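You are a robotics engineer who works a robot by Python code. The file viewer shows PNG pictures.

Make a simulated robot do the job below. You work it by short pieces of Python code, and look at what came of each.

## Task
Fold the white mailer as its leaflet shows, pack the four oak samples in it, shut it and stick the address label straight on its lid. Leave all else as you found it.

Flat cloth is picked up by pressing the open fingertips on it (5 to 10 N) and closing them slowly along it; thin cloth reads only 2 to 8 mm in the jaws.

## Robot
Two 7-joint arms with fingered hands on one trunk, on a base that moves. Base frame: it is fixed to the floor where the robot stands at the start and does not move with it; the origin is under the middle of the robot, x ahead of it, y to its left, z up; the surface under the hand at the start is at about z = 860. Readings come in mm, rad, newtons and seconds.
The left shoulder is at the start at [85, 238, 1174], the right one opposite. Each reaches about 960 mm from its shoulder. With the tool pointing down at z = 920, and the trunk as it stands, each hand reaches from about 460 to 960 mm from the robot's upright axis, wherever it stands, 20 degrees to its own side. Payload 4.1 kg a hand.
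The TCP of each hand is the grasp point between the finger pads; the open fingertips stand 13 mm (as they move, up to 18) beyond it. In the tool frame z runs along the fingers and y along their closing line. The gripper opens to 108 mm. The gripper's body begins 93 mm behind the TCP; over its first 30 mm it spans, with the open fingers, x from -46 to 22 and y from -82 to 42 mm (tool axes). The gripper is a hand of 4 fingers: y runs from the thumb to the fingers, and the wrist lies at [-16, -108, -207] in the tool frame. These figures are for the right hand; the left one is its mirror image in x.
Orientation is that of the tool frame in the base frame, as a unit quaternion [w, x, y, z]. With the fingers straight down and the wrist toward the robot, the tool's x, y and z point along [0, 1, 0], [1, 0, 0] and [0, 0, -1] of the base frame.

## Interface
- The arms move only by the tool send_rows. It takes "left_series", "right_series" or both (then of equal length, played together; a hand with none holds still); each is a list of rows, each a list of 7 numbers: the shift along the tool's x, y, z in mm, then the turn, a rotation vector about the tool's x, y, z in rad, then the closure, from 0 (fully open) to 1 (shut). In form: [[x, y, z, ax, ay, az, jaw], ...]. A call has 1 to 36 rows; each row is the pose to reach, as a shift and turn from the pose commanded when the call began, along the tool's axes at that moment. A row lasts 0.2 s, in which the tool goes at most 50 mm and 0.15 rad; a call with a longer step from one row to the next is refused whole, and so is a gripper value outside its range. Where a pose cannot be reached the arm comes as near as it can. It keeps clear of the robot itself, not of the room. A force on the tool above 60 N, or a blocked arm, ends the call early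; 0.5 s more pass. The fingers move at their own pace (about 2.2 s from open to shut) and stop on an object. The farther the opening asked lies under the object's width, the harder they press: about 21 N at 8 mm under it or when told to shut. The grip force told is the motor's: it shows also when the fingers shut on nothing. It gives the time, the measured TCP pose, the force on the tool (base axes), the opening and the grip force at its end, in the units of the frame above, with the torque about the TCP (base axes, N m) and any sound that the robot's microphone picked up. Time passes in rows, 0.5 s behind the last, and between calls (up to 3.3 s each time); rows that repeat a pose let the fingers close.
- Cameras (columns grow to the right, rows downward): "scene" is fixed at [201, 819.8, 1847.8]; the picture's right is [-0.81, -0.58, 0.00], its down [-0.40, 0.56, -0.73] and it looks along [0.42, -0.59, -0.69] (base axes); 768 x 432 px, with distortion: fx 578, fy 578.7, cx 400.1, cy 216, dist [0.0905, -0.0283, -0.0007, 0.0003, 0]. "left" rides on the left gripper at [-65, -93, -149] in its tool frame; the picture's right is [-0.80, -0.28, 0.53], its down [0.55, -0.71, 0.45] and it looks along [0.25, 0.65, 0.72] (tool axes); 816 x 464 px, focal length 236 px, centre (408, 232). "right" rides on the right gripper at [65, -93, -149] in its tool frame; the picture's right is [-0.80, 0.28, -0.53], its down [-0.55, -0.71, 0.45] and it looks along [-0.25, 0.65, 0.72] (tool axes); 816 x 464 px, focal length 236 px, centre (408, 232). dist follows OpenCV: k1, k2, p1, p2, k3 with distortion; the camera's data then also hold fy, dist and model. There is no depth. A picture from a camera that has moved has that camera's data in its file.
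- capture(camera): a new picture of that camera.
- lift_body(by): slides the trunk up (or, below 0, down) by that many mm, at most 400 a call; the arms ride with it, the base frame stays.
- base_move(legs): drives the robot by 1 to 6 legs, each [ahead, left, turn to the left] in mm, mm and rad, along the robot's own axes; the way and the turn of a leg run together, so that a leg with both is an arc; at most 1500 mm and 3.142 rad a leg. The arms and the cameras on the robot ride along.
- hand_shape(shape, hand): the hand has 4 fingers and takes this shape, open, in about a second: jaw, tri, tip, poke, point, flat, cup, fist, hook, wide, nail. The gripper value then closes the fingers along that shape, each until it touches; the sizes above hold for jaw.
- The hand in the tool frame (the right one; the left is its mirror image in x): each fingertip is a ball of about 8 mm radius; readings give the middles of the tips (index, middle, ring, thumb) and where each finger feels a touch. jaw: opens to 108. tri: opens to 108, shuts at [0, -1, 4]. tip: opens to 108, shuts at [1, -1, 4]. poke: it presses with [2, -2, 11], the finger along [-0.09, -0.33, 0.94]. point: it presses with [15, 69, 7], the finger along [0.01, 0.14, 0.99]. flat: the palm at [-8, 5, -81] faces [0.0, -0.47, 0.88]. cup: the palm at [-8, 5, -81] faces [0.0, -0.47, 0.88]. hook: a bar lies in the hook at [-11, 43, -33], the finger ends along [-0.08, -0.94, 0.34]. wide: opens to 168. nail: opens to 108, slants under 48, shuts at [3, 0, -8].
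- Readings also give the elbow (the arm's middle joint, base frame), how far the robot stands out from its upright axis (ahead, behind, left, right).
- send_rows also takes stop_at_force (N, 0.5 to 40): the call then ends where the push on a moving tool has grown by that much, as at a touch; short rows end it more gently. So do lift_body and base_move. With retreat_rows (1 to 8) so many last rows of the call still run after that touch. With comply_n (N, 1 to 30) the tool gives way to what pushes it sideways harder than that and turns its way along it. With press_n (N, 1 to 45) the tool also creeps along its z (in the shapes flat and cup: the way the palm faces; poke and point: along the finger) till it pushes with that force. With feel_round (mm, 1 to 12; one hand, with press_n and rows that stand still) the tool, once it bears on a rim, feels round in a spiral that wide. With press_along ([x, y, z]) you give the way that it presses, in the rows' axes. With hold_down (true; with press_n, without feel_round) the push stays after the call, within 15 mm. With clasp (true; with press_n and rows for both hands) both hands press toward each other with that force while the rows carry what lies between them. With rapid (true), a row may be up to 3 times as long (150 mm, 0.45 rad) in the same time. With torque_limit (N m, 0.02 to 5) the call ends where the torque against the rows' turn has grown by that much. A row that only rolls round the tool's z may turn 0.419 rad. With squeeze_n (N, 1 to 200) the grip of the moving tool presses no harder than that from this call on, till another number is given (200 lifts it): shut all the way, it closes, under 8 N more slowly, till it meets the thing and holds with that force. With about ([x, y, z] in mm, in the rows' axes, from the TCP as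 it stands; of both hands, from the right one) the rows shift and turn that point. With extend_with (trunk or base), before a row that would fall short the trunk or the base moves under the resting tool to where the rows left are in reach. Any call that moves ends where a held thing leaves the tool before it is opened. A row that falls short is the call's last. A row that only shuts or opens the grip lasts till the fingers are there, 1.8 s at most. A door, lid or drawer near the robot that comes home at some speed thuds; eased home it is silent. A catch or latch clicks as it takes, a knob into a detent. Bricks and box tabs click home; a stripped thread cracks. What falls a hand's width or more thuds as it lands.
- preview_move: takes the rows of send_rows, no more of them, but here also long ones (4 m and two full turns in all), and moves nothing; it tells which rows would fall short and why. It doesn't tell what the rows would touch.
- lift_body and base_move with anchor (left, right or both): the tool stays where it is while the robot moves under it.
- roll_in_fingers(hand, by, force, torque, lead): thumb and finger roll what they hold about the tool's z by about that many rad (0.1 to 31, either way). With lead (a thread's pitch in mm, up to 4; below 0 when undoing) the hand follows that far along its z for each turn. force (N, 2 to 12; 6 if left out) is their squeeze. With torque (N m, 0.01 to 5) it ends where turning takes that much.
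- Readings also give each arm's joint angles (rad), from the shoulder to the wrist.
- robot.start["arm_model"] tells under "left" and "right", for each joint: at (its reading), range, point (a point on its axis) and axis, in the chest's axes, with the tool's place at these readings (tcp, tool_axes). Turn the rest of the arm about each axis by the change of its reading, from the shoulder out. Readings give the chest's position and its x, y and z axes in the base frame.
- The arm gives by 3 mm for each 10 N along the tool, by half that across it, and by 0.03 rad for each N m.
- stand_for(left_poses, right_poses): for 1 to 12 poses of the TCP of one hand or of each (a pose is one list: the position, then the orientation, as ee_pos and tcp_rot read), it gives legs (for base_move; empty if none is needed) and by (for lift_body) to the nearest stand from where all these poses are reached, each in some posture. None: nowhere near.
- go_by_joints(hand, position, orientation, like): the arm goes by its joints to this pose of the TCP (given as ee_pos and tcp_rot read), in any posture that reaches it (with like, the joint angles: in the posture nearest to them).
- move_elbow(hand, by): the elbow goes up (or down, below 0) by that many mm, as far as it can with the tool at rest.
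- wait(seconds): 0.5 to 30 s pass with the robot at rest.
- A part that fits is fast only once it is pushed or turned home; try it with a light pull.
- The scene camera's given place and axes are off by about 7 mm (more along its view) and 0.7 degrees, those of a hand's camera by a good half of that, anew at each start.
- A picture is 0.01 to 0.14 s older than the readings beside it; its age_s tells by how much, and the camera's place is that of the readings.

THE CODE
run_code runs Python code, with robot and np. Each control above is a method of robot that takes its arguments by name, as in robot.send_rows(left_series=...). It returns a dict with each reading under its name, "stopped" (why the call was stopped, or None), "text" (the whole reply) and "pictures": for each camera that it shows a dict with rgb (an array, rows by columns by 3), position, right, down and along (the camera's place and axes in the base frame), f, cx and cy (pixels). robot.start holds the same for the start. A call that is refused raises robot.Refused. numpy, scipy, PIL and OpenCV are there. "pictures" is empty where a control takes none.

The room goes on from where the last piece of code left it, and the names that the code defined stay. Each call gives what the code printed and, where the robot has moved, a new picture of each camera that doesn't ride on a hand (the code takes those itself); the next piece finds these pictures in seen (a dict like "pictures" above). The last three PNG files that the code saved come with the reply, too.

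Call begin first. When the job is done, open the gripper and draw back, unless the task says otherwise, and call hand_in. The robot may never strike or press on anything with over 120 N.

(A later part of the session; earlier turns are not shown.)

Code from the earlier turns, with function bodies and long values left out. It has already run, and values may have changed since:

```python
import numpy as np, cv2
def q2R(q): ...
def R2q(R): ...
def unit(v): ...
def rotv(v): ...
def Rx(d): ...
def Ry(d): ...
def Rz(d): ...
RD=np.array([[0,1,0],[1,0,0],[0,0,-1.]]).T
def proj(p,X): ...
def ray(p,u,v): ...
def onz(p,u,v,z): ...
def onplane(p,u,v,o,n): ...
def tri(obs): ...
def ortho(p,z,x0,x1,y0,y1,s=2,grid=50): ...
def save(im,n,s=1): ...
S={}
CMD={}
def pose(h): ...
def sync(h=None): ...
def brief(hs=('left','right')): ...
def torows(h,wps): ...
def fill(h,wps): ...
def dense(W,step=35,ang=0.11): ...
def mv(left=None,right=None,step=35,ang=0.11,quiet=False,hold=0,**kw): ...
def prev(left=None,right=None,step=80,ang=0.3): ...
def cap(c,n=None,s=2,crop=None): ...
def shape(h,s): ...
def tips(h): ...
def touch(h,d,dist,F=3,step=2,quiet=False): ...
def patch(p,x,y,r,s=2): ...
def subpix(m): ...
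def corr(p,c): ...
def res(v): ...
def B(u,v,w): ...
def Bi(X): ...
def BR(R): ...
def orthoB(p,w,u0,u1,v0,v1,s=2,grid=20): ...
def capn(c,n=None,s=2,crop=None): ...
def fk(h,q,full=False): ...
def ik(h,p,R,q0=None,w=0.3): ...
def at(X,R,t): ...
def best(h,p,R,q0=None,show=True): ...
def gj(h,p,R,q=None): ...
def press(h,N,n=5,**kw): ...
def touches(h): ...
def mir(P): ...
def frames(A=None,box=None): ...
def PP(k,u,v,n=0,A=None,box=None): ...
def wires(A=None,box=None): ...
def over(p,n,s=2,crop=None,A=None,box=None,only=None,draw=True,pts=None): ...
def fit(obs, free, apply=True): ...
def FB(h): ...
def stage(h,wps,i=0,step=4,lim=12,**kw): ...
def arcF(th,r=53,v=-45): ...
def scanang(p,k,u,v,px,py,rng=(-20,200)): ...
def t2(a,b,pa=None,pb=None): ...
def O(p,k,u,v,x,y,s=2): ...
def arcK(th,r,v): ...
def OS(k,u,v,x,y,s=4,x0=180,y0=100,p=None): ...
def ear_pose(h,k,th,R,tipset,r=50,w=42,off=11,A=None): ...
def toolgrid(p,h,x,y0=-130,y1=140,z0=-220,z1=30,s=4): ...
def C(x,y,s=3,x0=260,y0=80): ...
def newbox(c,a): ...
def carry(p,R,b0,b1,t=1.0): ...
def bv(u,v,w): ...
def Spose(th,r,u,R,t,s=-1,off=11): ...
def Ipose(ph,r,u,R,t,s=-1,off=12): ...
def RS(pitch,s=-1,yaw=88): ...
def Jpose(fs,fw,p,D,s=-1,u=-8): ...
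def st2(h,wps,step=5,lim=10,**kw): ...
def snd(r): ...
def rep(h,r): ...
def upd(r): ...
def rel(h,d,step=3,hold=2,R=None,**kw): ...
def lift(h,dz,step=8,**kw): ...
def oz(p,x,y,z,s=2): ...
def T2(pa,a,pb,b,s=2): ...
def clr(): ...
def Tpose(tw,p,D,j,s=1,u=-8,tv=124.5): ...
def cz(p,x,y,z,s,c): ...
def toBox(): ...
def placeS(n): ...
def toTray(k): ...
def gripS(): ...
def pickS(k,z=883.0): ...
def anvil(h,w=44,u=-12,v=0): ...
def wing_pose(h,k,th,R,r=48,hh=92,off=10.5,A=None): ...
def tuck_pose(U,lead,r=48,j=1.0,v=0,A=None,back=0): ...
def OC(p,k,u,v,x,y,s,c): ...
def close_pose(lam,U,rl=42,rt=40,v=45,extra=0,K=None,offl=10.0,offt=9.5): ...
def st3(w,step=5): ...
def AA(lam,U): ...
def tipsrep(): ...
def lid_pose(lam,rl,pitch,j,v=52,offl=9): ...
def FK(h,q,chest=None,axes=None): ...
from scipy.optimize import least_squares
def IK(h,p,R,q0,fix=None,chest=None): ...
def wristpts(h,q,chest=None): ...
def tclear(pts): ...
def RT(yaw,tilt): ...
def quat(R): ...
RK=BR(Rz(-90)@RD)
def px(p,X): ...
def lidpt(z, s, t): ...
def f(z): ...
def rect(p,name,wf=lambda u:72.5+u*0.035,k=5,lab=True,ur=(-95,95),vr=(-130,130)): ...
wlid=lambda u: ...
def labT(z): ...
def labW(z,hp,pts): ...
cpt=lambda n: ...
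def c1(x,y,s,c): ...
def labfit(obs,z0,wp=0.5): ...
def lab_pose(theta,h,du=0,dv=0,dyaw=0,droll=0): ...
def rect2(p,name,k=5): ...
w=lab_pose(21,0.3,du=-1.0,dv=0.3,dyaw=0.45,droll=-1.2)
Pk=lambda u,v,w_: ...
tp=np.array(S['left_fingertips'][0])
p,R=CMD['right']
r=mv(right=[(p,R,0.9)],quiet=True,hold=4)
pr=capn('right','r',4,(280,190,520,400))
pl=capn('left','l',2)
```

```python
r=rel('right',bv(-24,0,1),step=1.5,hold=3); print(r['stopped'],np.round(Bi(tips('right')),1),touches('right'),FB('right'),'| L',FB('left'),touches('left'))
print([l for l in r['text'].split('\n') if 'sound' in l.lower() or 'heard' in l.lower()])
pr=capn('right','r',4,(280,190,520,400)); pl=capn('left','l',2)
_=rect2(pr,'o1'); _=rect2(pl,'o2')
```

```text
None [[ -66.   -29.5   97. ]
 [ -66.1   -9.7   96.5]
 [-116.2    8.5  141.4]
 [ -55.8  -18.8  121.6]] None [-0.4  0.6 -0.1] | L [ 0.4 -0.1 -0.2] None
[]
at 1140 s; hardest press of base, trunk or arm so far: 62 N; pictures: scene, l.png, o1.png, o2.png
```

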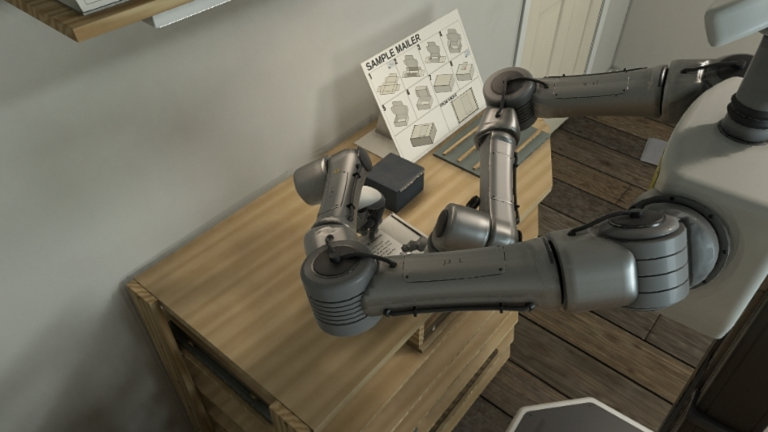

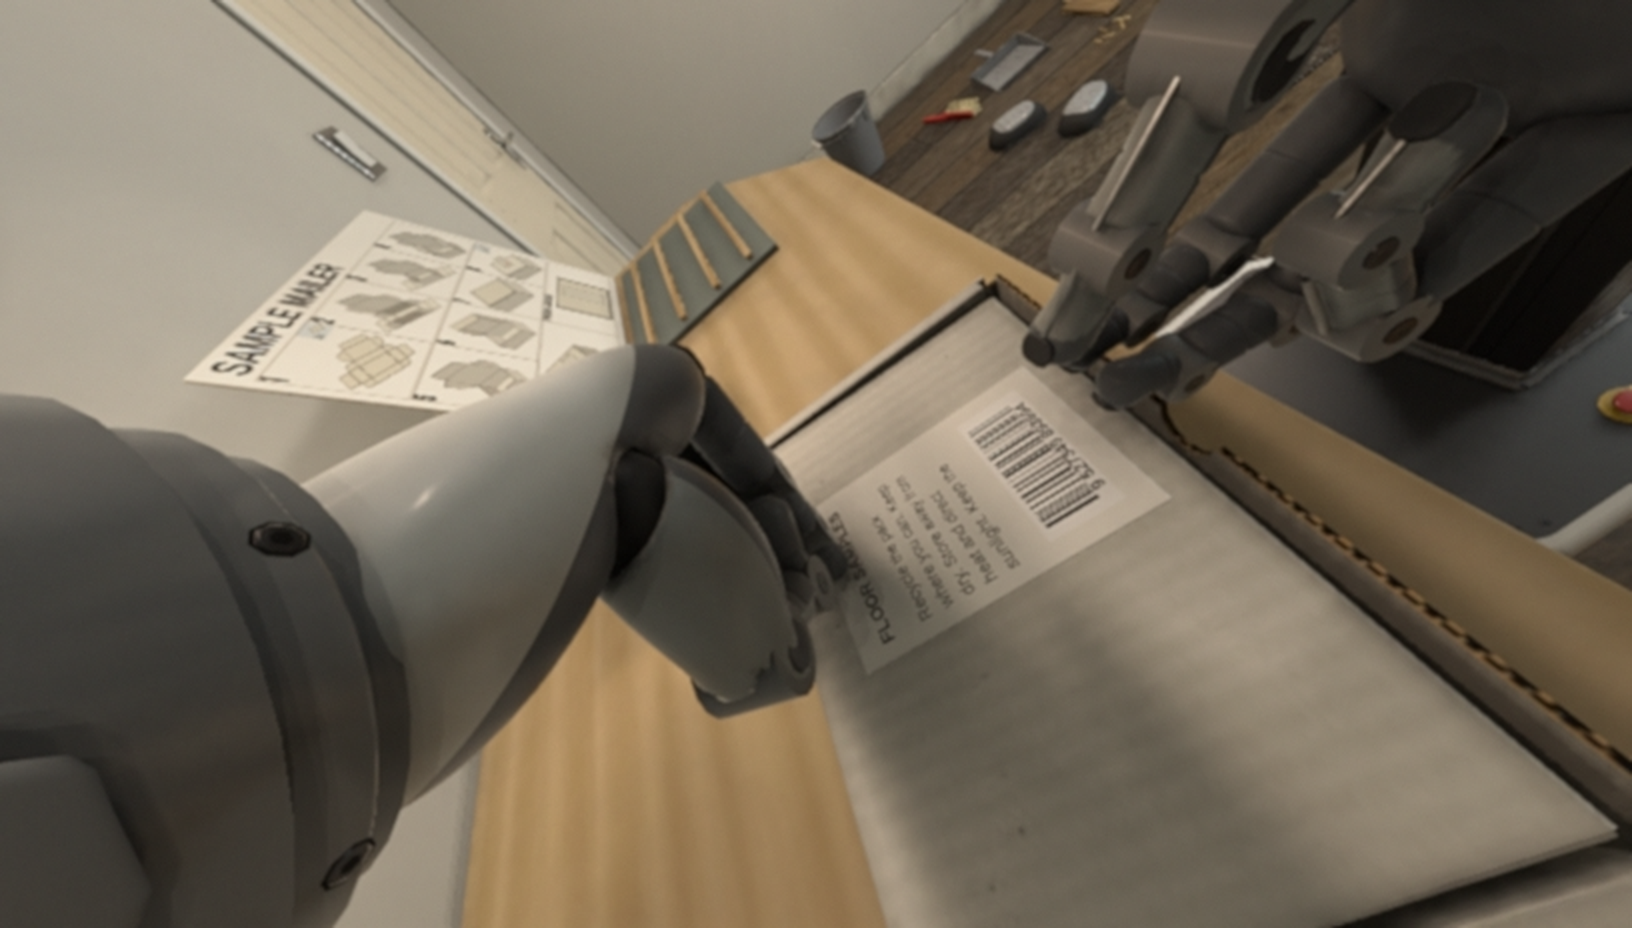

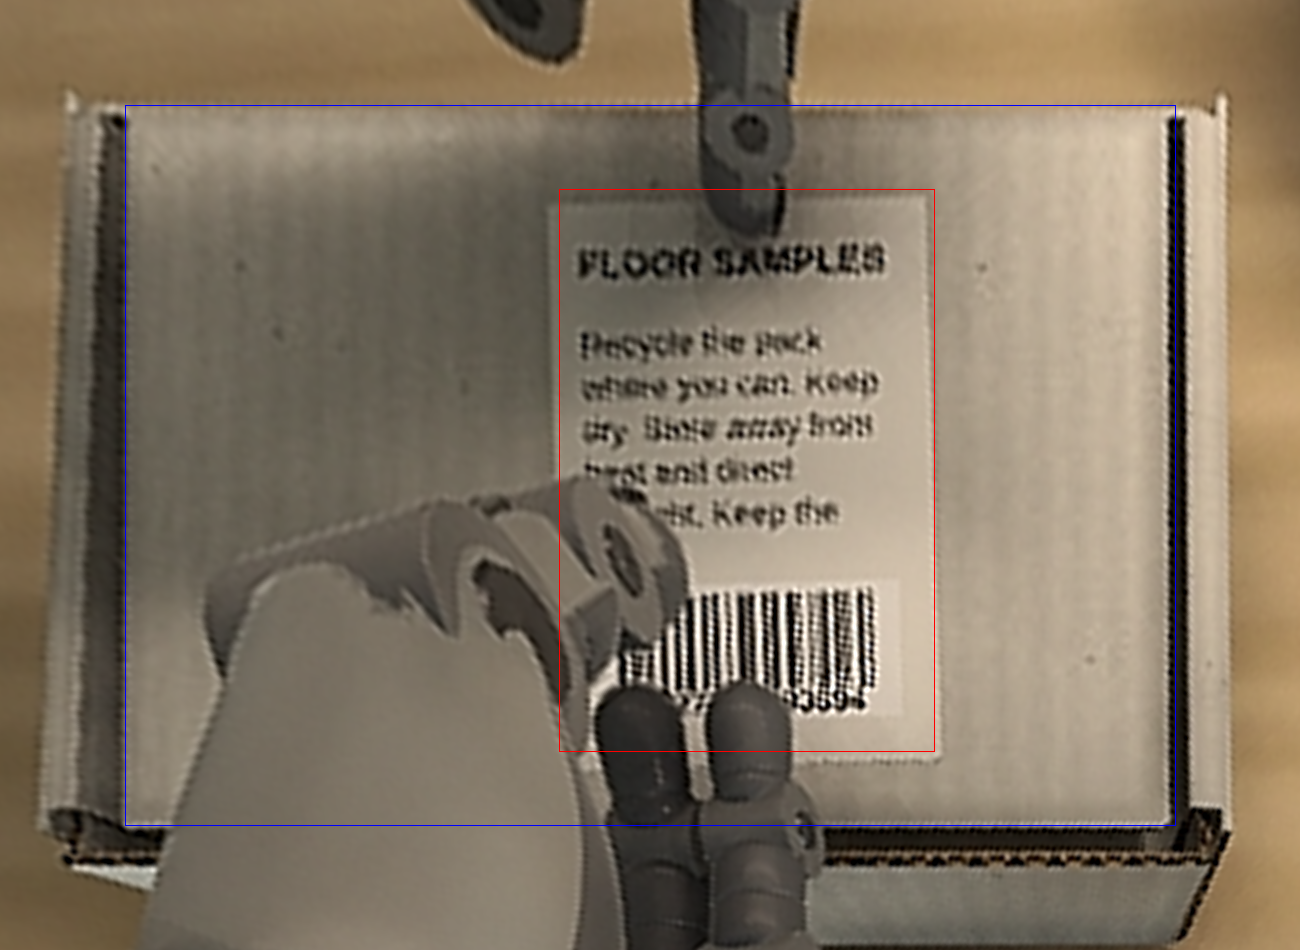

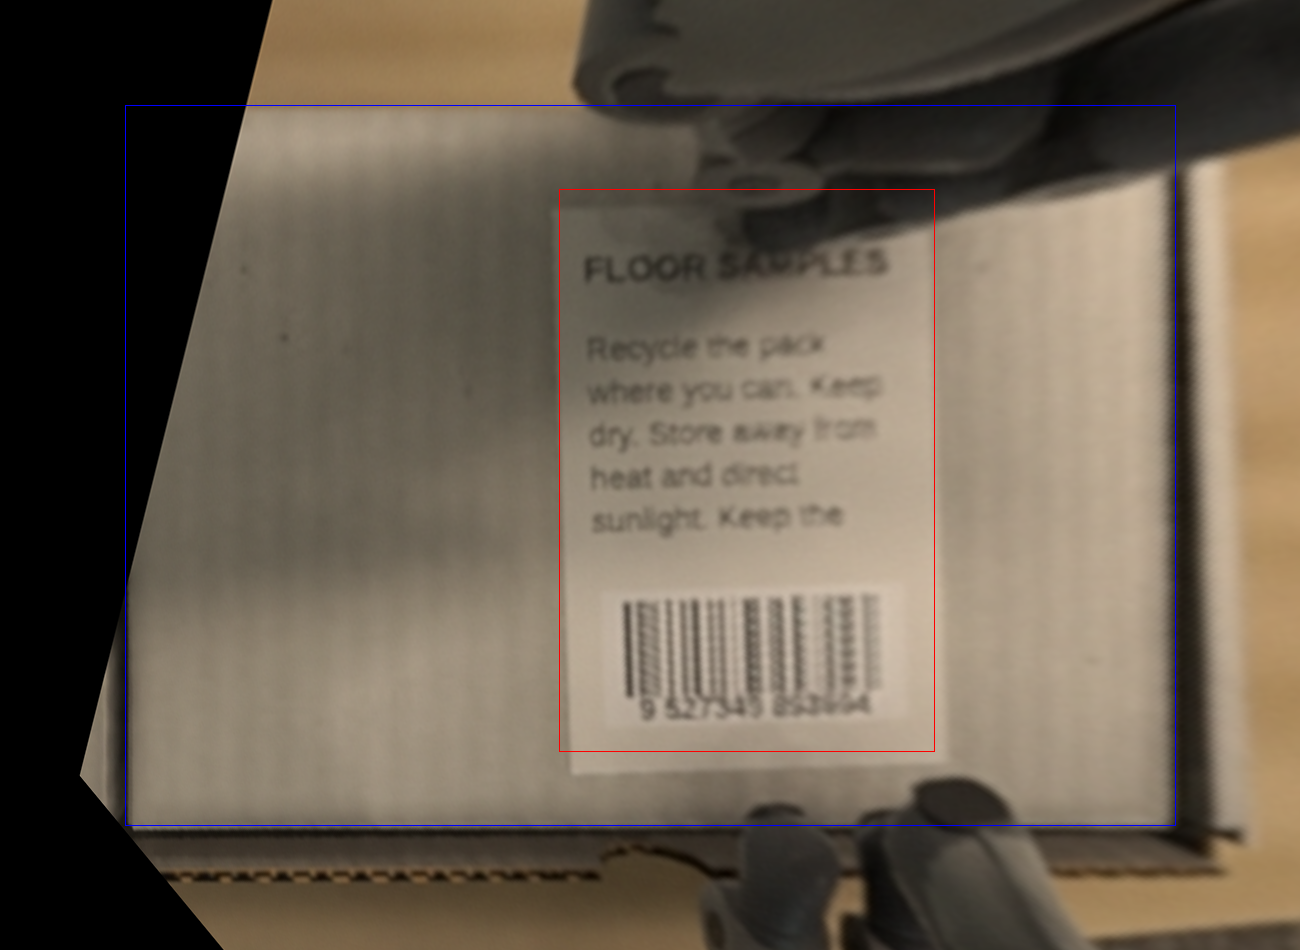

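```python
sync('left') if sync.__code__.co_argcount>=1 else sync()
r=rel('left',(0,0,15),step=3,hold=1); print(r['stopped'])
r=rel('right',bv(-30,0,30),step=8,hold=1); print(r['stopped'])
r=mv(left=[(B(75,10,165),RK,0.0)],quiet=True,hold=2,step=15); print(r['stopped'])
pr=capn('right','r',4,(280,190,520,400)); pl=capn('left','l',2)
R1=rect2(pr,'o1'); R2=rect2(pl,'o2')
from scipy.ndimage import gaussian_filter
def edge(raw,axis,c,rng,sgn,hw=4,k=5):
    g=gaussian_filter(raw.astype(float).mean(2),2.5); pts=[]
    for t in np.arange(rng[0],rng[1],4.0):
        if axis=='u':  # edge at u=c, runs along v
            j=int((130-t)*k); i0=int((95-c-hw)*k); prof=g[i0:i0+2*hw*k,j-8:j+8].mean(1); d=sgn*np.gradient(prof); i=d.argmax(); pts.append((t,95-(i0+i)/k))
        else:
            i=int((95-t)*k); j0=int((130-c-hw)*k); prof=g[i-8:i+8,j0:j0+2*hw*k].mean(0); d=sgn*np.gradient(prof); j=d.argmax(); pts.append((t,130-(j0+j)/k))
    pts=np.array(pts); s=least_squares(lambda z:z[0]+z[1]*(pts[:,0]-pts[:,0].mean())-pts[:,1],[np.median(pts[:,1]),0],loss='cauchy',f_scale=0.3)
    ang=np.degrees(s.x[1])*(-1 if axis=='u' else 1); return round(s.x[0],1),round(ang,2),round(float(np.median(np.abs(s.fun))),2)
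def measure(raw):
    print('lid back',edge(raw,'u',75,(-95,95),1),'lid front',edge(raw,'u',-70.5,(-95,95),-1))
    print('label far',edge(raw,'u',55,(-50,14),1),'near',edge(raw,'u',-58,(-52,10),-1),'left',edge(raw,'v',18,(-50,50),1),'right',edge(raw,'v',-58,(-50,50),-1))
measure(R2); measure(R1)
```

```text
None
None
None
lid back (np.float64(75.0), np.float64(-0.1), 0.26) lid front (np.float64(-69.7), np.float64(0.08), 0.06)
label far (np.float64(55.7), np.float64(1.56), 0.05) near (np.float64(-57.8), np.float64(1.64), 0.09) left (np.float64(17.8), np.float64(1.66), 0.06) right (np.float64(-57.7), np.float64(1.79), 0.06)
lid back (np.float64(73.1), np.float64(0.77), 0.71) lid front (np.float64(-69.9), np.float64(0.1), 0.11)
label far (np.float64(56.0), np.float64(1.36), 0.06) near (np.float64(-56.8), np.float64(1.53), 0.15) left (np.float64(18.9), np.float64(1.64), 0.15) right (np.float64(-56.8), np.float64(1.65), 0.06)
at 1145 s; hardest press of base, trunk or arm so far: 62 N; pictures: scene, l.png, o1.png, o2.png
```

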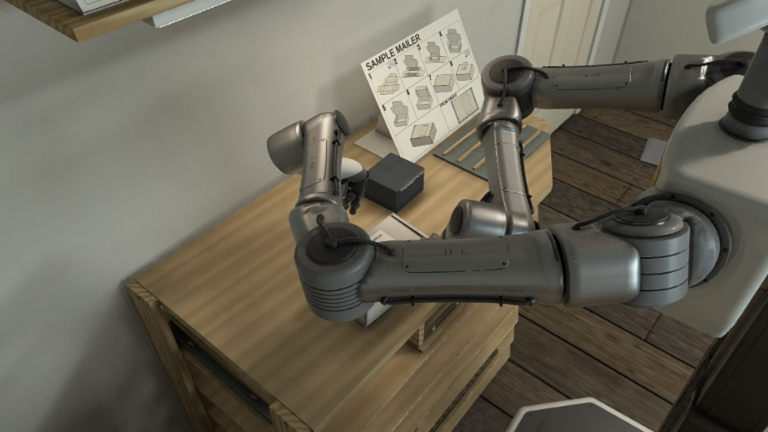

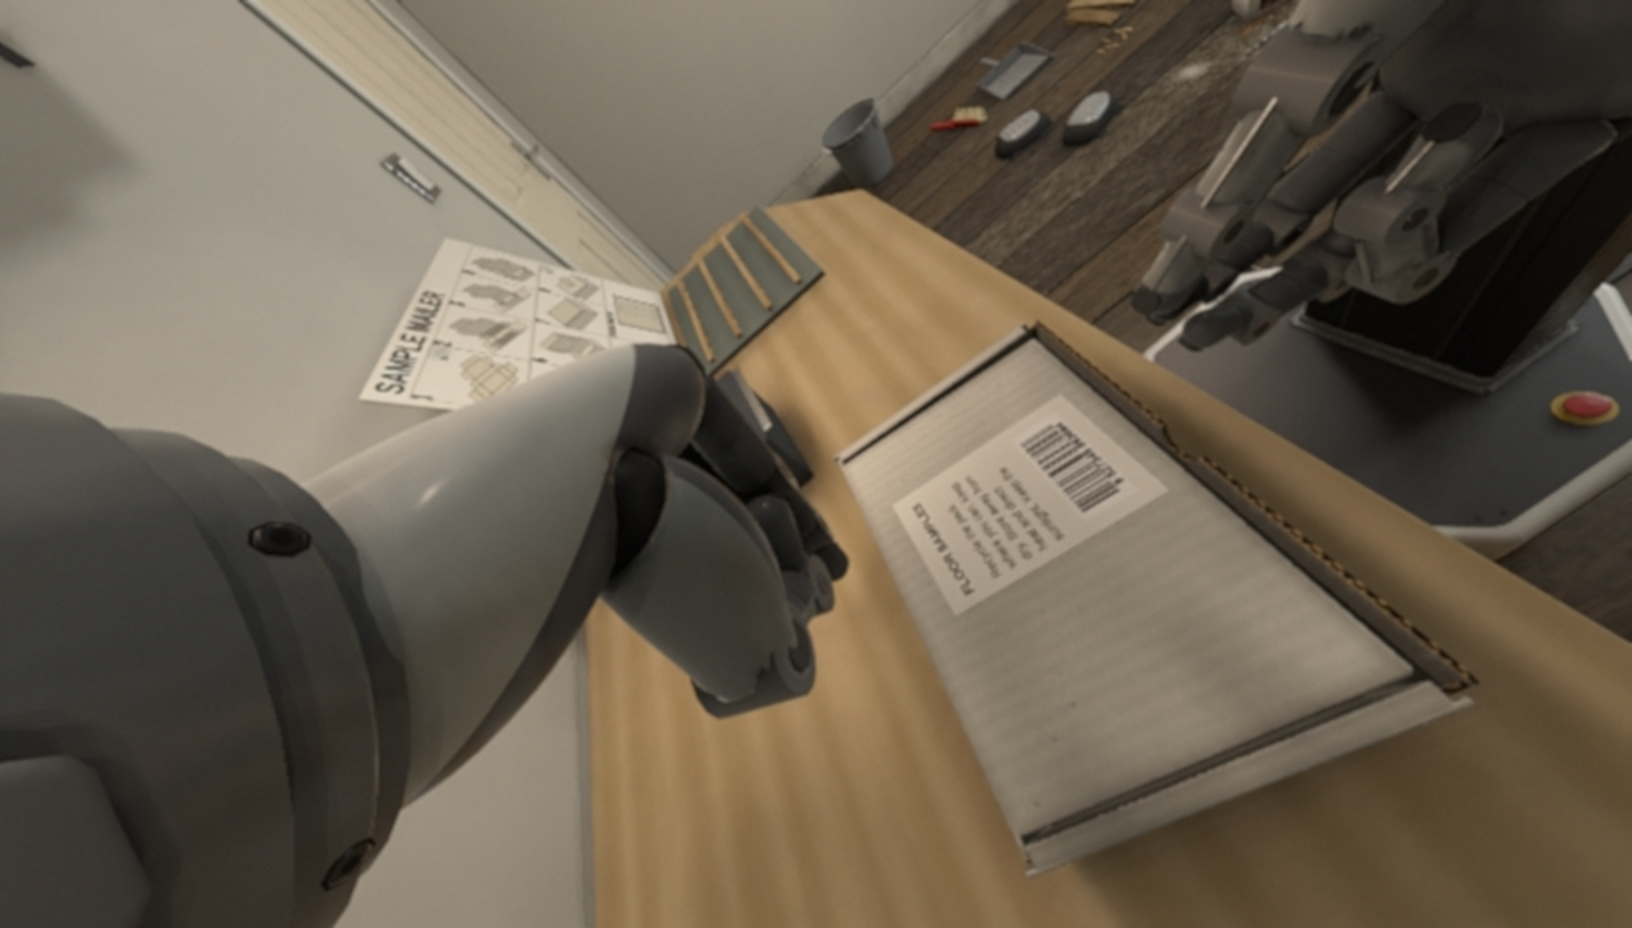

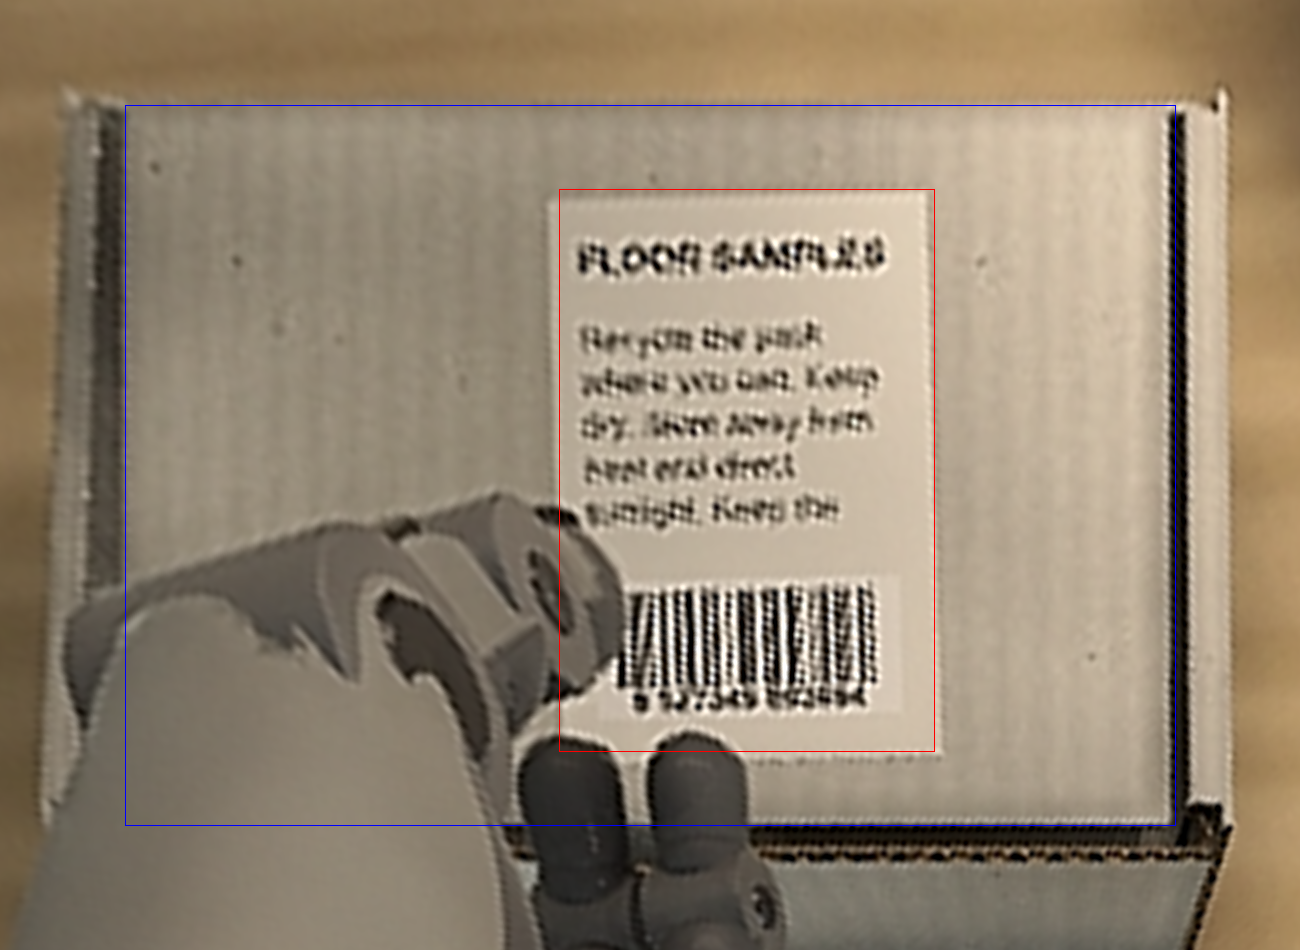

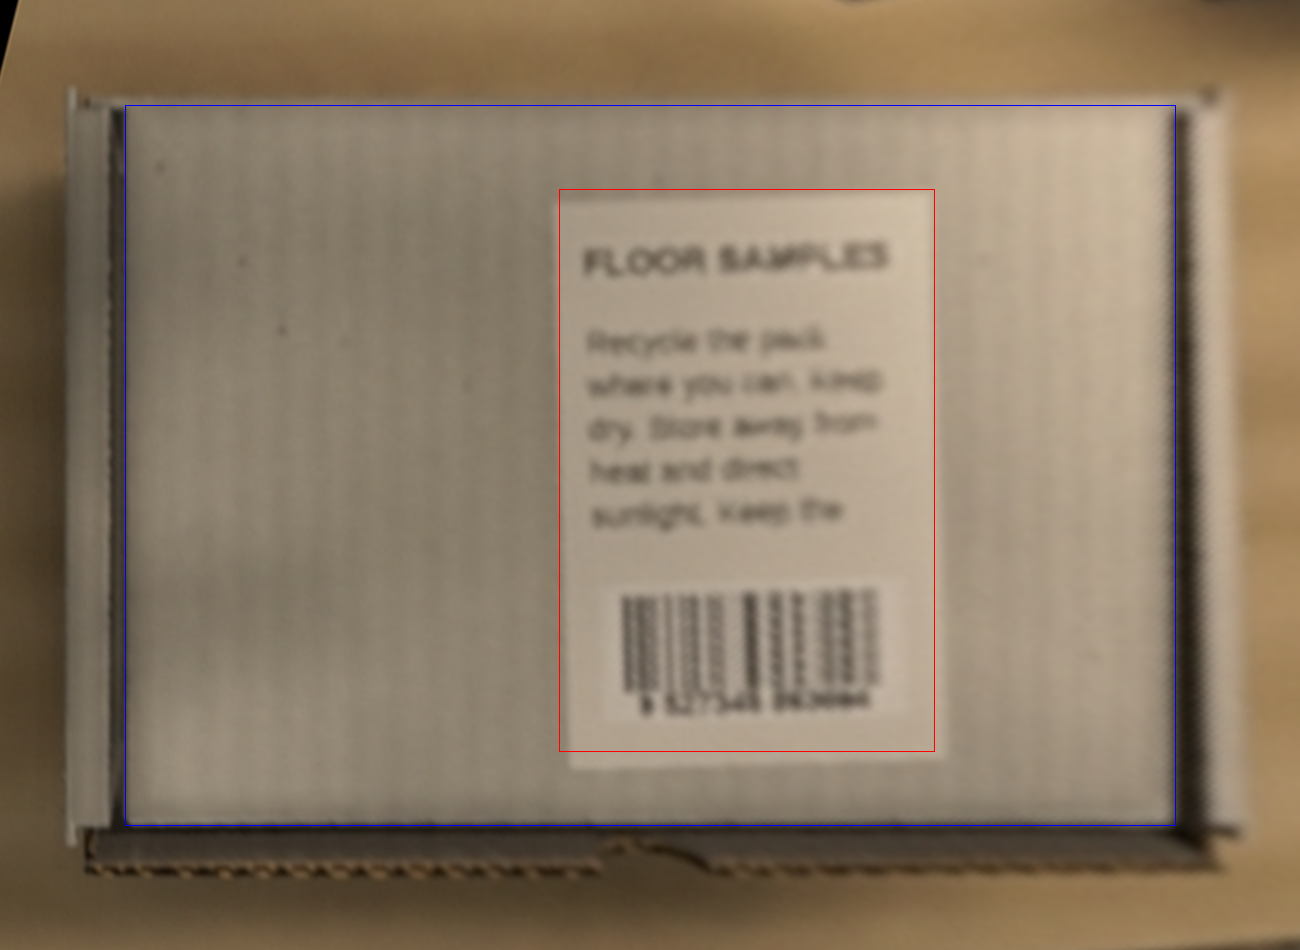

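```python
w=[(B(-100,-30,170),CMD['right'][1],0.9),(np.array([715,-130,1050.]),RT(-1,15),0.7)]
r=prev(right=w)
if 'every row' in r['text']:
    r=mv(right=w,quiet=True,hold=1,step=20,squeeze_n=200); print(r['stopped'],S['right_elbow'],S['right_joint angles'])
    Pa=np.array([690,-150,1060.]); Ra=Rz(0)@Ry(-25)@RD
    q0=np.array(S['right_joint angles']); qg=q0.copy(); qg[6]+=np.pi; qg[4]=0
    q,e=IK('right',Pa,Ra,qg); print(np.round(q,2),e, np.round(FK('right',q)[0][[3,5]]))
    for s in np.linspace(0,1,7):
        qq=q0+(q-q0)*s; W,P,A=wristpts('right',qq); print(np.round(FK('right',qq)[2]),np.round(P[5]),round(tclear(W)))
```

```text
every row is in reach
right fingertips at the last pose, as now bent (base frame): [[717.0, -140.0, 1037.0], [717.0, -121.0, 1037.0], [661.0, -103.0, 1073.0], [723.0, -131.0, 1064.0]]
None [556.2, -434.9, 1330.0] [1.459, 0.904, -1.852, 2.424, 0.522, -1.415, -1.056]
[ 1.38  1.04 -1.94  2.47 -0.01 -1.55  2.1 ] 1.7868191982710246e-07 [[ 522. -483. 1319.]
 [ 504. -166. 1202.]]
[ 712. -132. 1053.] [ 540. -113. 1211.] 272
[ 708. -157. 1056.] [ 535. -122. 1210.] 268
[ 699. -174. 1052.] [ 530. -131. 1209.] 263
[ 690. -179. 1047.] [ 524. -140. 1207.] 259
[ 685. -175. 1043.] [ 518. -149. 1205.] 255
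[ 685. -163. 1047.] [ 511. -157. 1204.] 252
[ 690. -150. 1060.] [ 504. -166. 1202.] 249
at 1149 s; hardest press of base, trunk or arm so far: 62 N; pictures: scene
```

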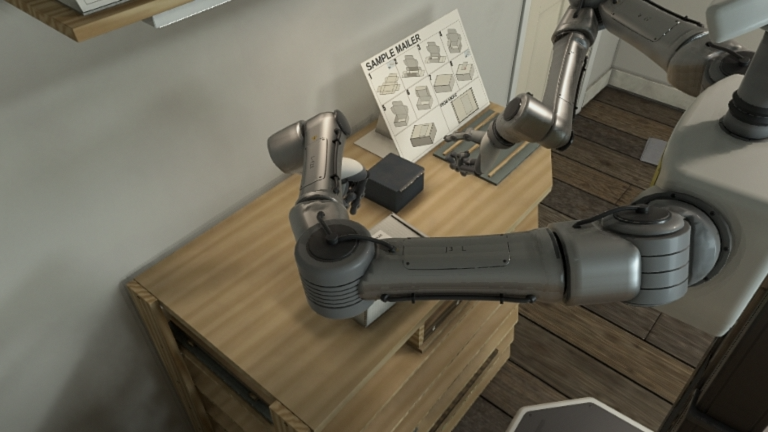

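```python
Pa=np.array([740,-170,1040.]); q,e=IK('right',Pa,Ra,q); print(np.round(q,2),e)
r=robot.go_by_joints(hand='right',position=[float(v) for v in Pa],orientation=quat(Ra),like=[float(v) for v in q]); upd(r); sync('right') if sync.__code__.co_argcount>=1 else sync()
print(r['stopped'],S['right_ee_pos'],S['right_joint angles'])
tp=np.array([-2.5,0.5,4.0])
w=[(Pk(-48,8,120),RK,0.0),(Pk(-48,8,84),RK,0.0)]
r=prev(left=w)
if 'every row' in r['text']:
    r=mv(left=w[:1],quiet=True,hold=1,step=15); print(r['stopped'],S['left_elbow'],S['left_joint angles'])
    r=mv(left=w[1:],quiet=True,hold=3,step=4); print(r['stopped'],np.round(Bi(tips('left'))[0],1),FB('left'),touches('left'))
    r=press('left',1.2,10,press_along=[0,0,1]); print(np.round(Bi(tips('left'))[0],1),FB('left'),touches('left'))
    pl=capn('left','l',2); R2=rect2(pl,'o2'); measure(R2)
```

```text
[ 1.37  1.07 -1.93  2.3  -0.03 -1.36  2.1 ] 3.715250367290803e-07
None [739.0, -170.8, 1039.1] [1.333, 1.087, -1.874, 2.33, -0.021, -1.381, 2.051]
every row is in reach
left fingertips at the last pose, as now bent (base frame): [[668.0, 163.0, 946.0], [680.0, 165.0, 1000.0], [698.0, 166.0, 1009.0], [665.0, 168.0, 993.0]]
None [483.5, 521.2, 1275.1] [1.105, 1.138, -1.223, 2.046, 1.855, -0.918, -0.784]
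None [-49.7   8.1  86.5] [ 0.4 -0.7  0.2] None
left p [669.7 163.3 943.7] F [-0.8, 0.7, 0.7] M [0.01, 0.0, -0.02] w 0.0 g 0.1 cmd-err [0. 0. 0.] 0.0
  | left joints allow a turn about the tool's z of: [2.967, -2.967] / hardest press of base, trunk or arm so far: 62 N / stops so far: 2
[-48.5   8.   81. ] [-0.9  0.6  0.7] None
lid back (np.float64(72.5), np.float64(-0.03), 0.15) lid front (np.float64(-71.1), np.float64(0.04), 0.09)
label far (np.float64(53.6), np.float64(0.29), 1.84) near (np.float64(-58.6), np.float64(1.84), 0.07) left (np.float64(17.1), np.float64(1.77), 0.68) right (np.float64(-58.3), np.float64(-0.61), 1.89)
at 1160 s; hardest press of base, trunk or arm so far: 62 N; pictures: scene, l.png, o2.png
```

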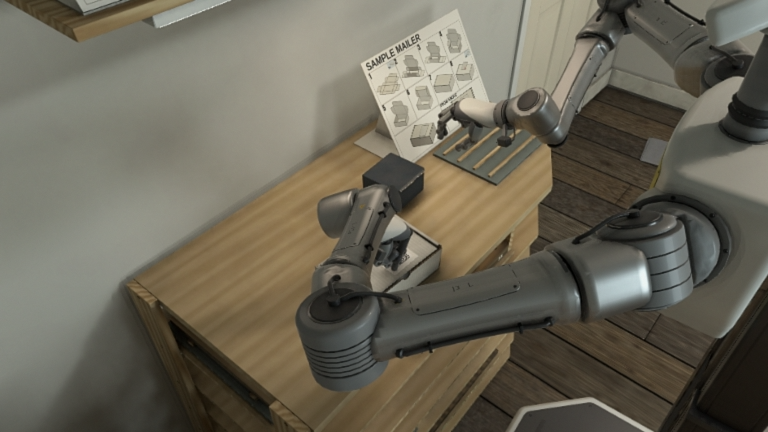

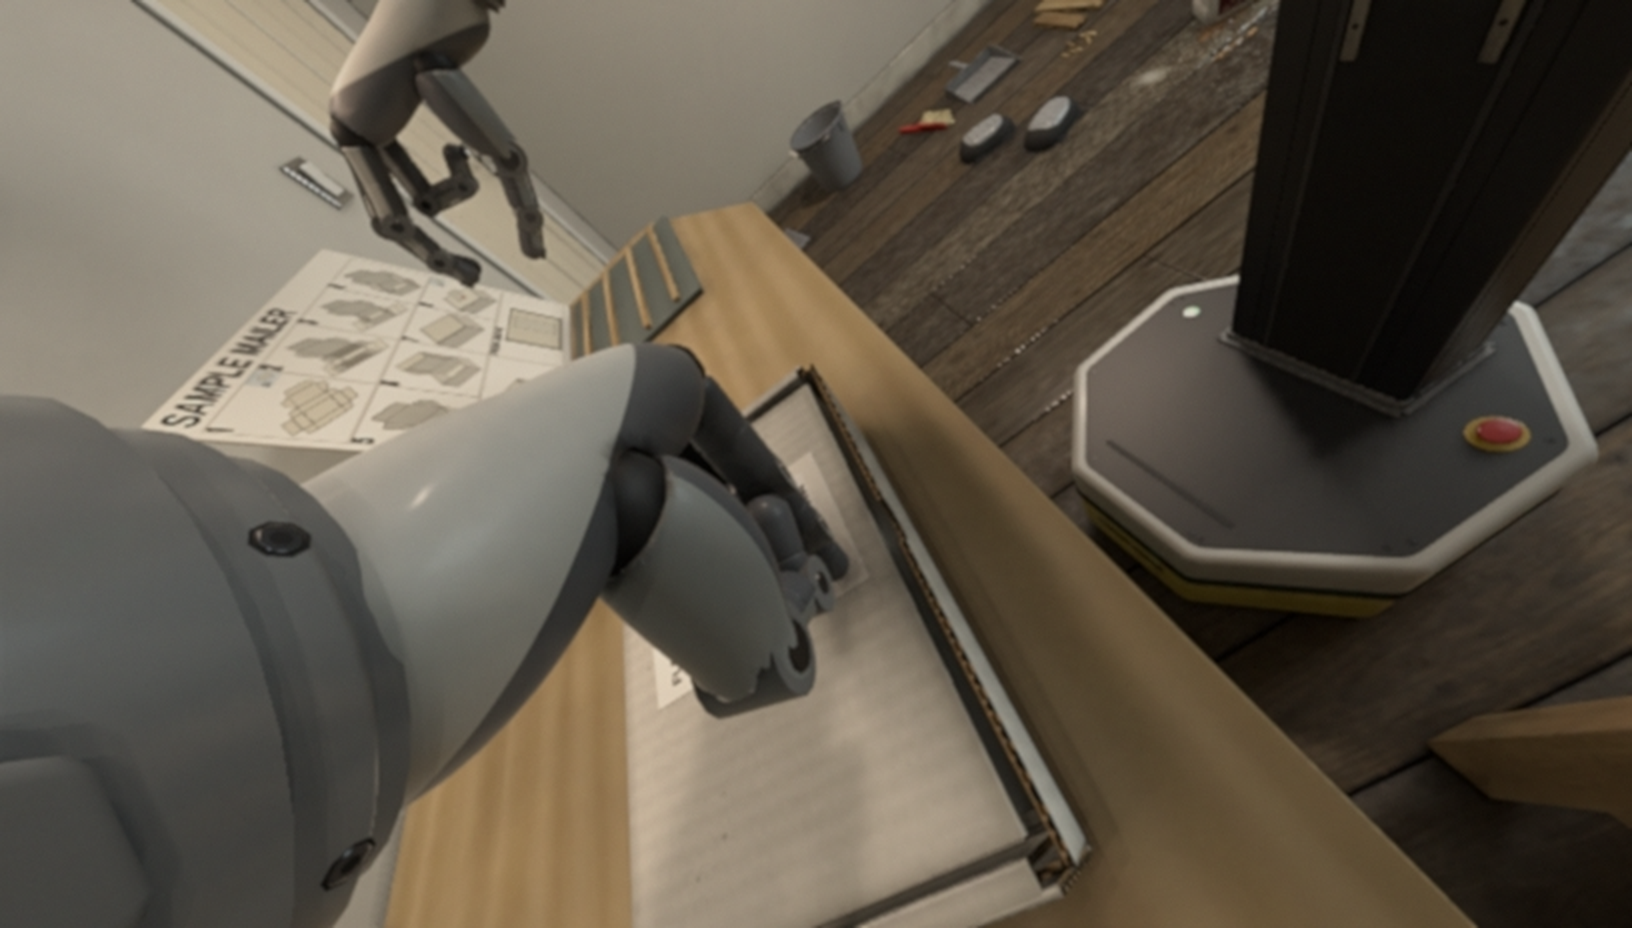

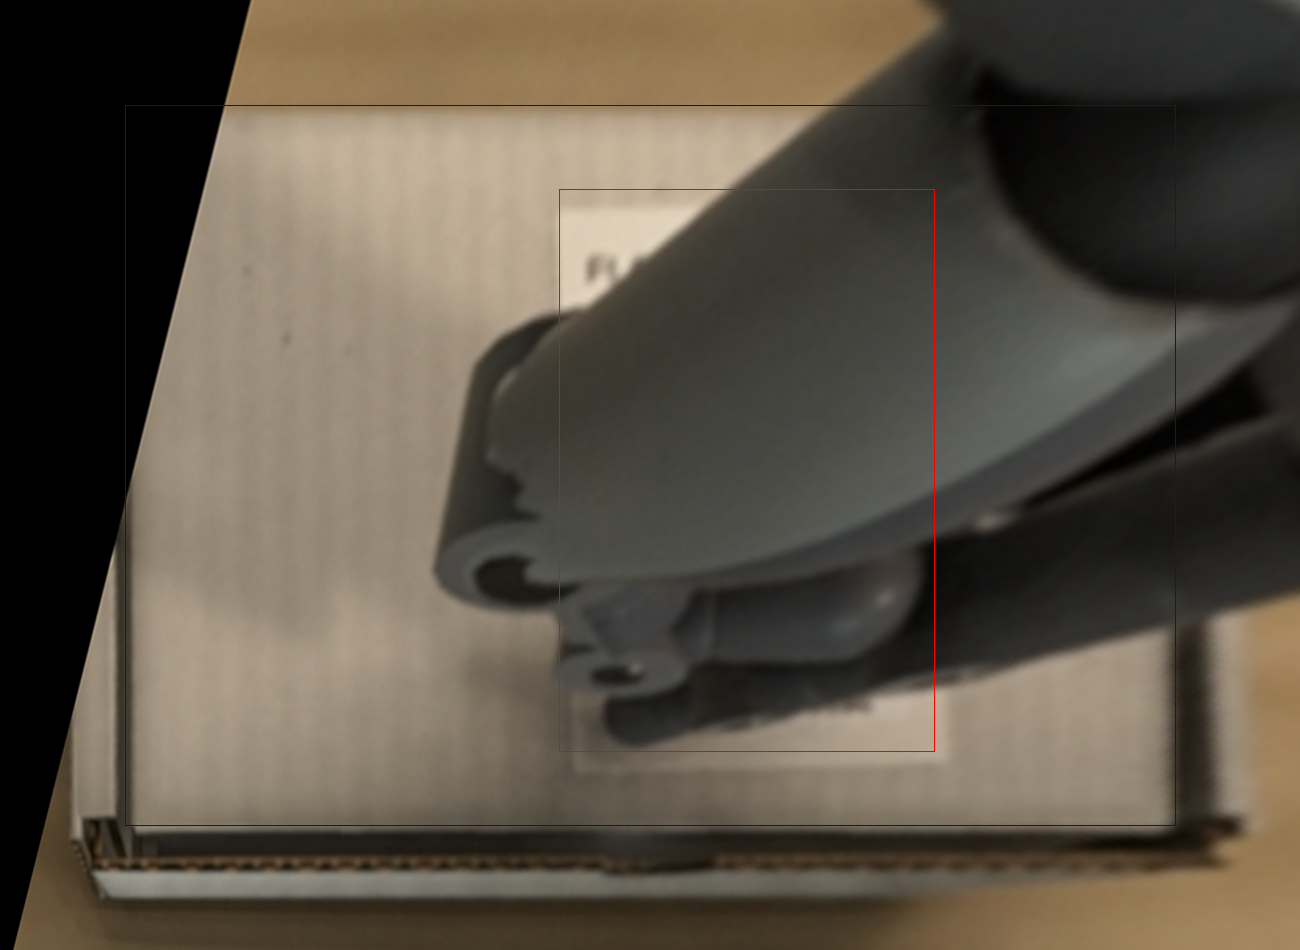

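```python
r=press('left',1.2,10,press_along=[0,0,1]); print(np.round(Bi(tips('left'))[0],1),FB('left'),touches('left'))
p,R=CMD['left']
r=mv(left=[(p+bv(2.4,3.4,0),R)],step=0.7,hold=3,quiet=True,press_n=1.2,press_along=[0,0,1]); print(r['stopped'],np.round(Bi(tips('left'))[0],1),FB('left'),touches('left'))
sync('left') if sync.__code__.co_argcount>=1 else sync()
r=rel('left',(0,0,15),step=3,hold=1)
r=mv(left=[(B(75,10,165),RK,0.0)],quiet=True,hold=2,step=15); print(r['stopped'])
pl=capn('left','l',2); R2=rect2(pl,'o2'); measure(R2)
```

```text
left p [668.2 163.1 942.1] F [0.4, -0.8, 1.9] M [0.01, -0.01, -0.02] w 0.0 g 0.0 cmd-err [0. 0. 0.] 0.0
  | left_touch: [[-5.4, 4.0, 12.2], -, -, -] / left joints allow a turn about the tool's z of: [2.967, -2.967] / hardest press of base, trunk or arm so far: 62 N / stops so far: 2
[-50.    7.5  79.4] [ 0.5 -0.7  1.9] [[-52.9, 3.5, 69.9], None, None, None]
None [-48.5  11.9  79.9] [ 0.3  0.5 -0.8] None
None
lid back (np.float64(74.7), np.float64(-0.01), 0.06) lid front (np.float64(-70.3), np.float64(0.11), 0.05)
label far (np.float64(55.1), np.float64(1.72), 0.06) near (np.float64(-58.4), np.float64(1.68), 0.07) left (np.float64(17.0), np.float64(1.69), 0.05) right (np.float64(-58.5), np.float64(1.76), 0.09)
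at 1168 s; hardest press of base, trunk or arm so far: 62 N; pictures: scene, l.png, o2.png
```

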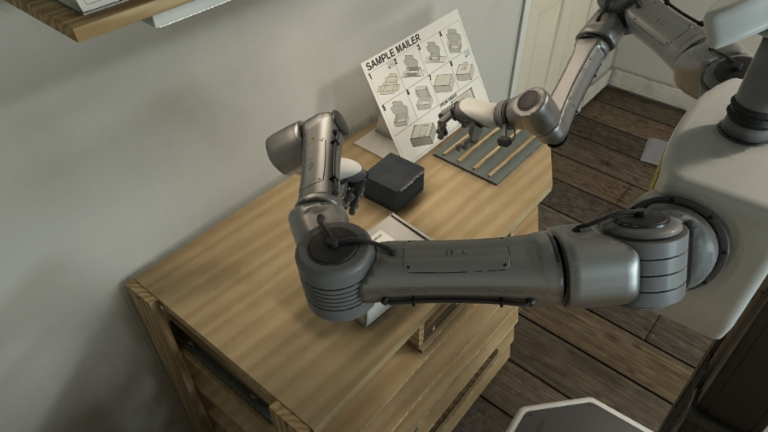

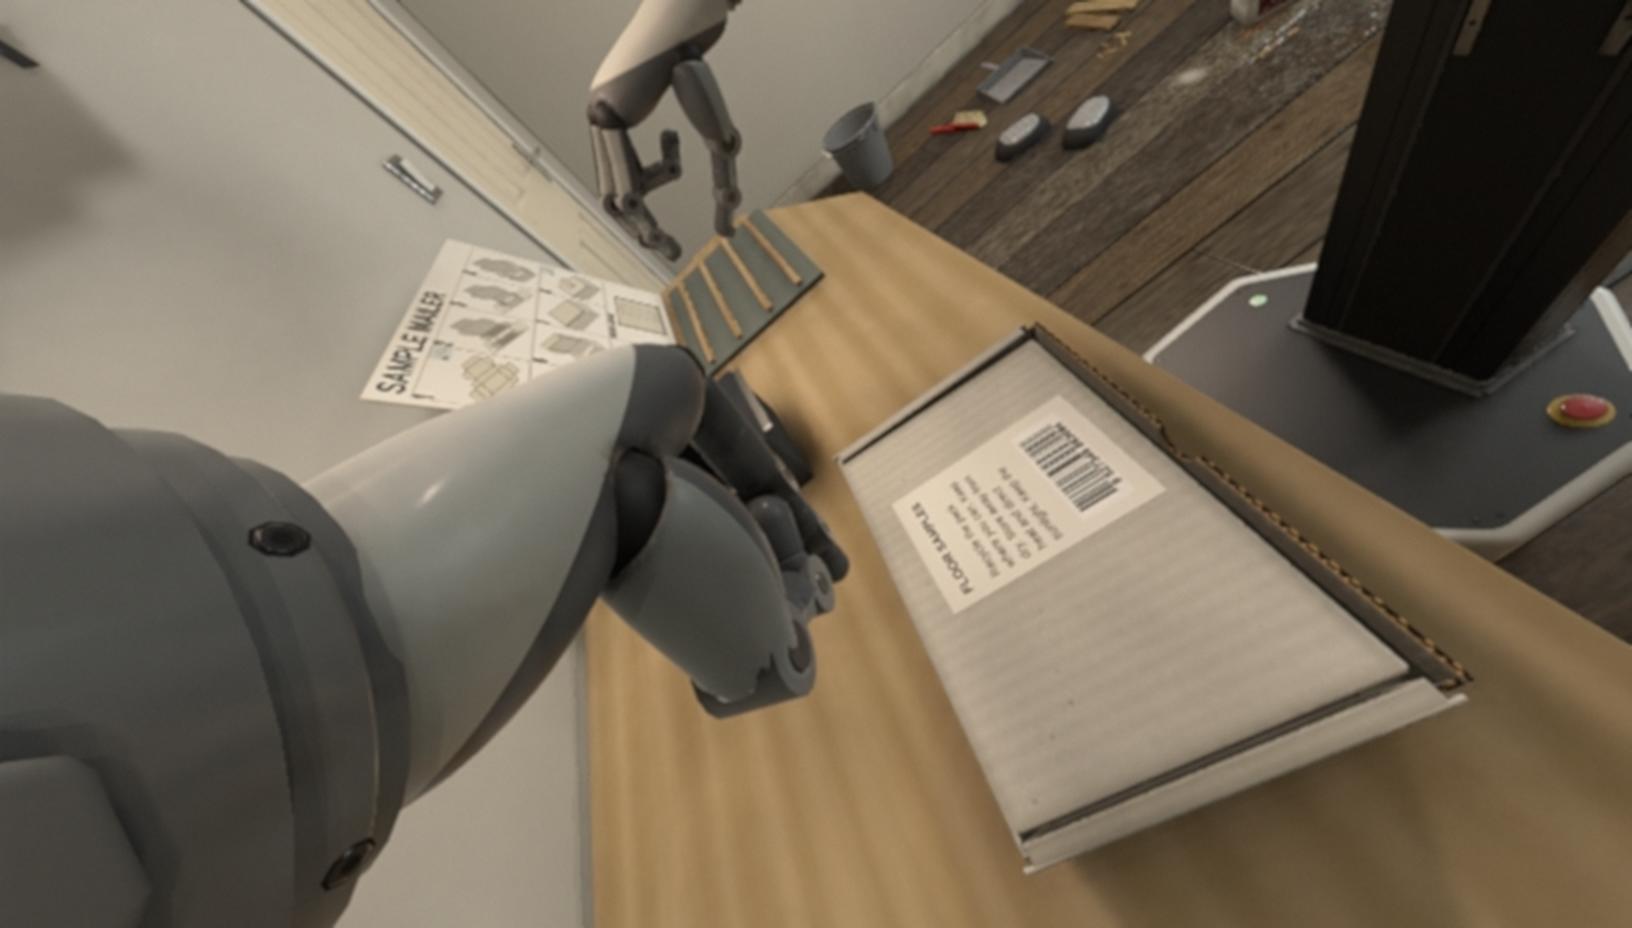

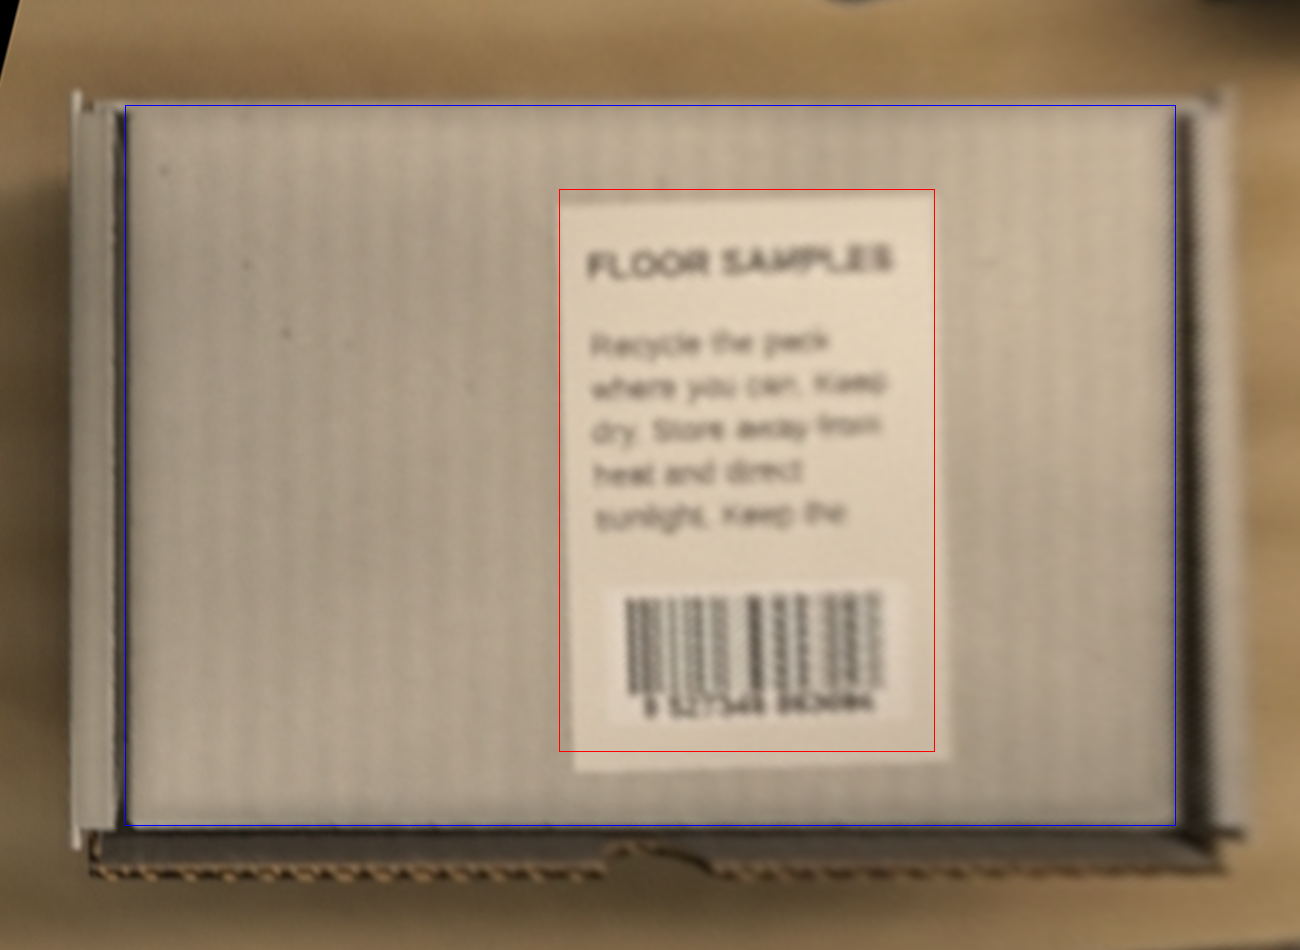

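```python
def dab(u,v,N=8):
    global tp
    wt=wlid(u)+8.3
    r=mv(left=[(Pk(u,v,wt+9),RK,0.0)],quiet=True,hold=1,step=12)
    if r['stopped']: print(r['stopped']); return False
    r=mv(left=[(Pk(u,v,wt+0.5),RK,0.0)],quiet=True,hold=1,step=4)
    r=mv(left=[None]*9,press_n=N,press_along=[0,0,1],quiet=True)
    print((u,v),np.round(Bi(tips('left'))[0],1),FB('left'),r['stopped'] or '')
    ok=not r['stopped']
    p,R=pose('left'); sync('left') if sync.__code__.co_argcount>=1 else sync()
    r=rel('left',(0,0,13),step=5,hold=1)
    return ok
r=mv(left=[(Pk(0,-20,115),RK,0.0)],quiet=True,hold=1,step=15)
for u,v in [(-1,-20),(42,-20),(-44,-21)]:
    if not dab(u,v): break
r=mv(left=[(B(75,10,165),RK,0.0)],quiet=True,hold=2,step=15); print(r['stopped'])
pl=capn('left','l',2); R2=rect2(pl,'o2'); measure(R2)
```

```text
(-1, -20) [ -1.3 -19.6  78.2] [-0.2  0.7  9.1] 
(42, -20) [ 43.3 -19.   80.4] [-2.4  0.1 10.3] 
(-44, -21) [-42.9 -21.3  78.5] [-0.7 -1.5  8.7] 
None
lid back (np.float64(75.3), np.float64(-0.03), 0.09) lid front (np.float64(-69.5), np.float64(0.1), 0.07)
label far (np.float64(55.8), np.float64(1.72), 0.06) near (np.float64(-57.5), np.float64(1.65), 0.06) left (np.float64(17.5), np.float64(1.78), 0.05) right (np.float64(-57.9), np.float64(1.86), 0.07)
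at 1191 s; hardest press of base, trunk or arm so far: 62 N; pictures: scene, l.png, o2.png
```

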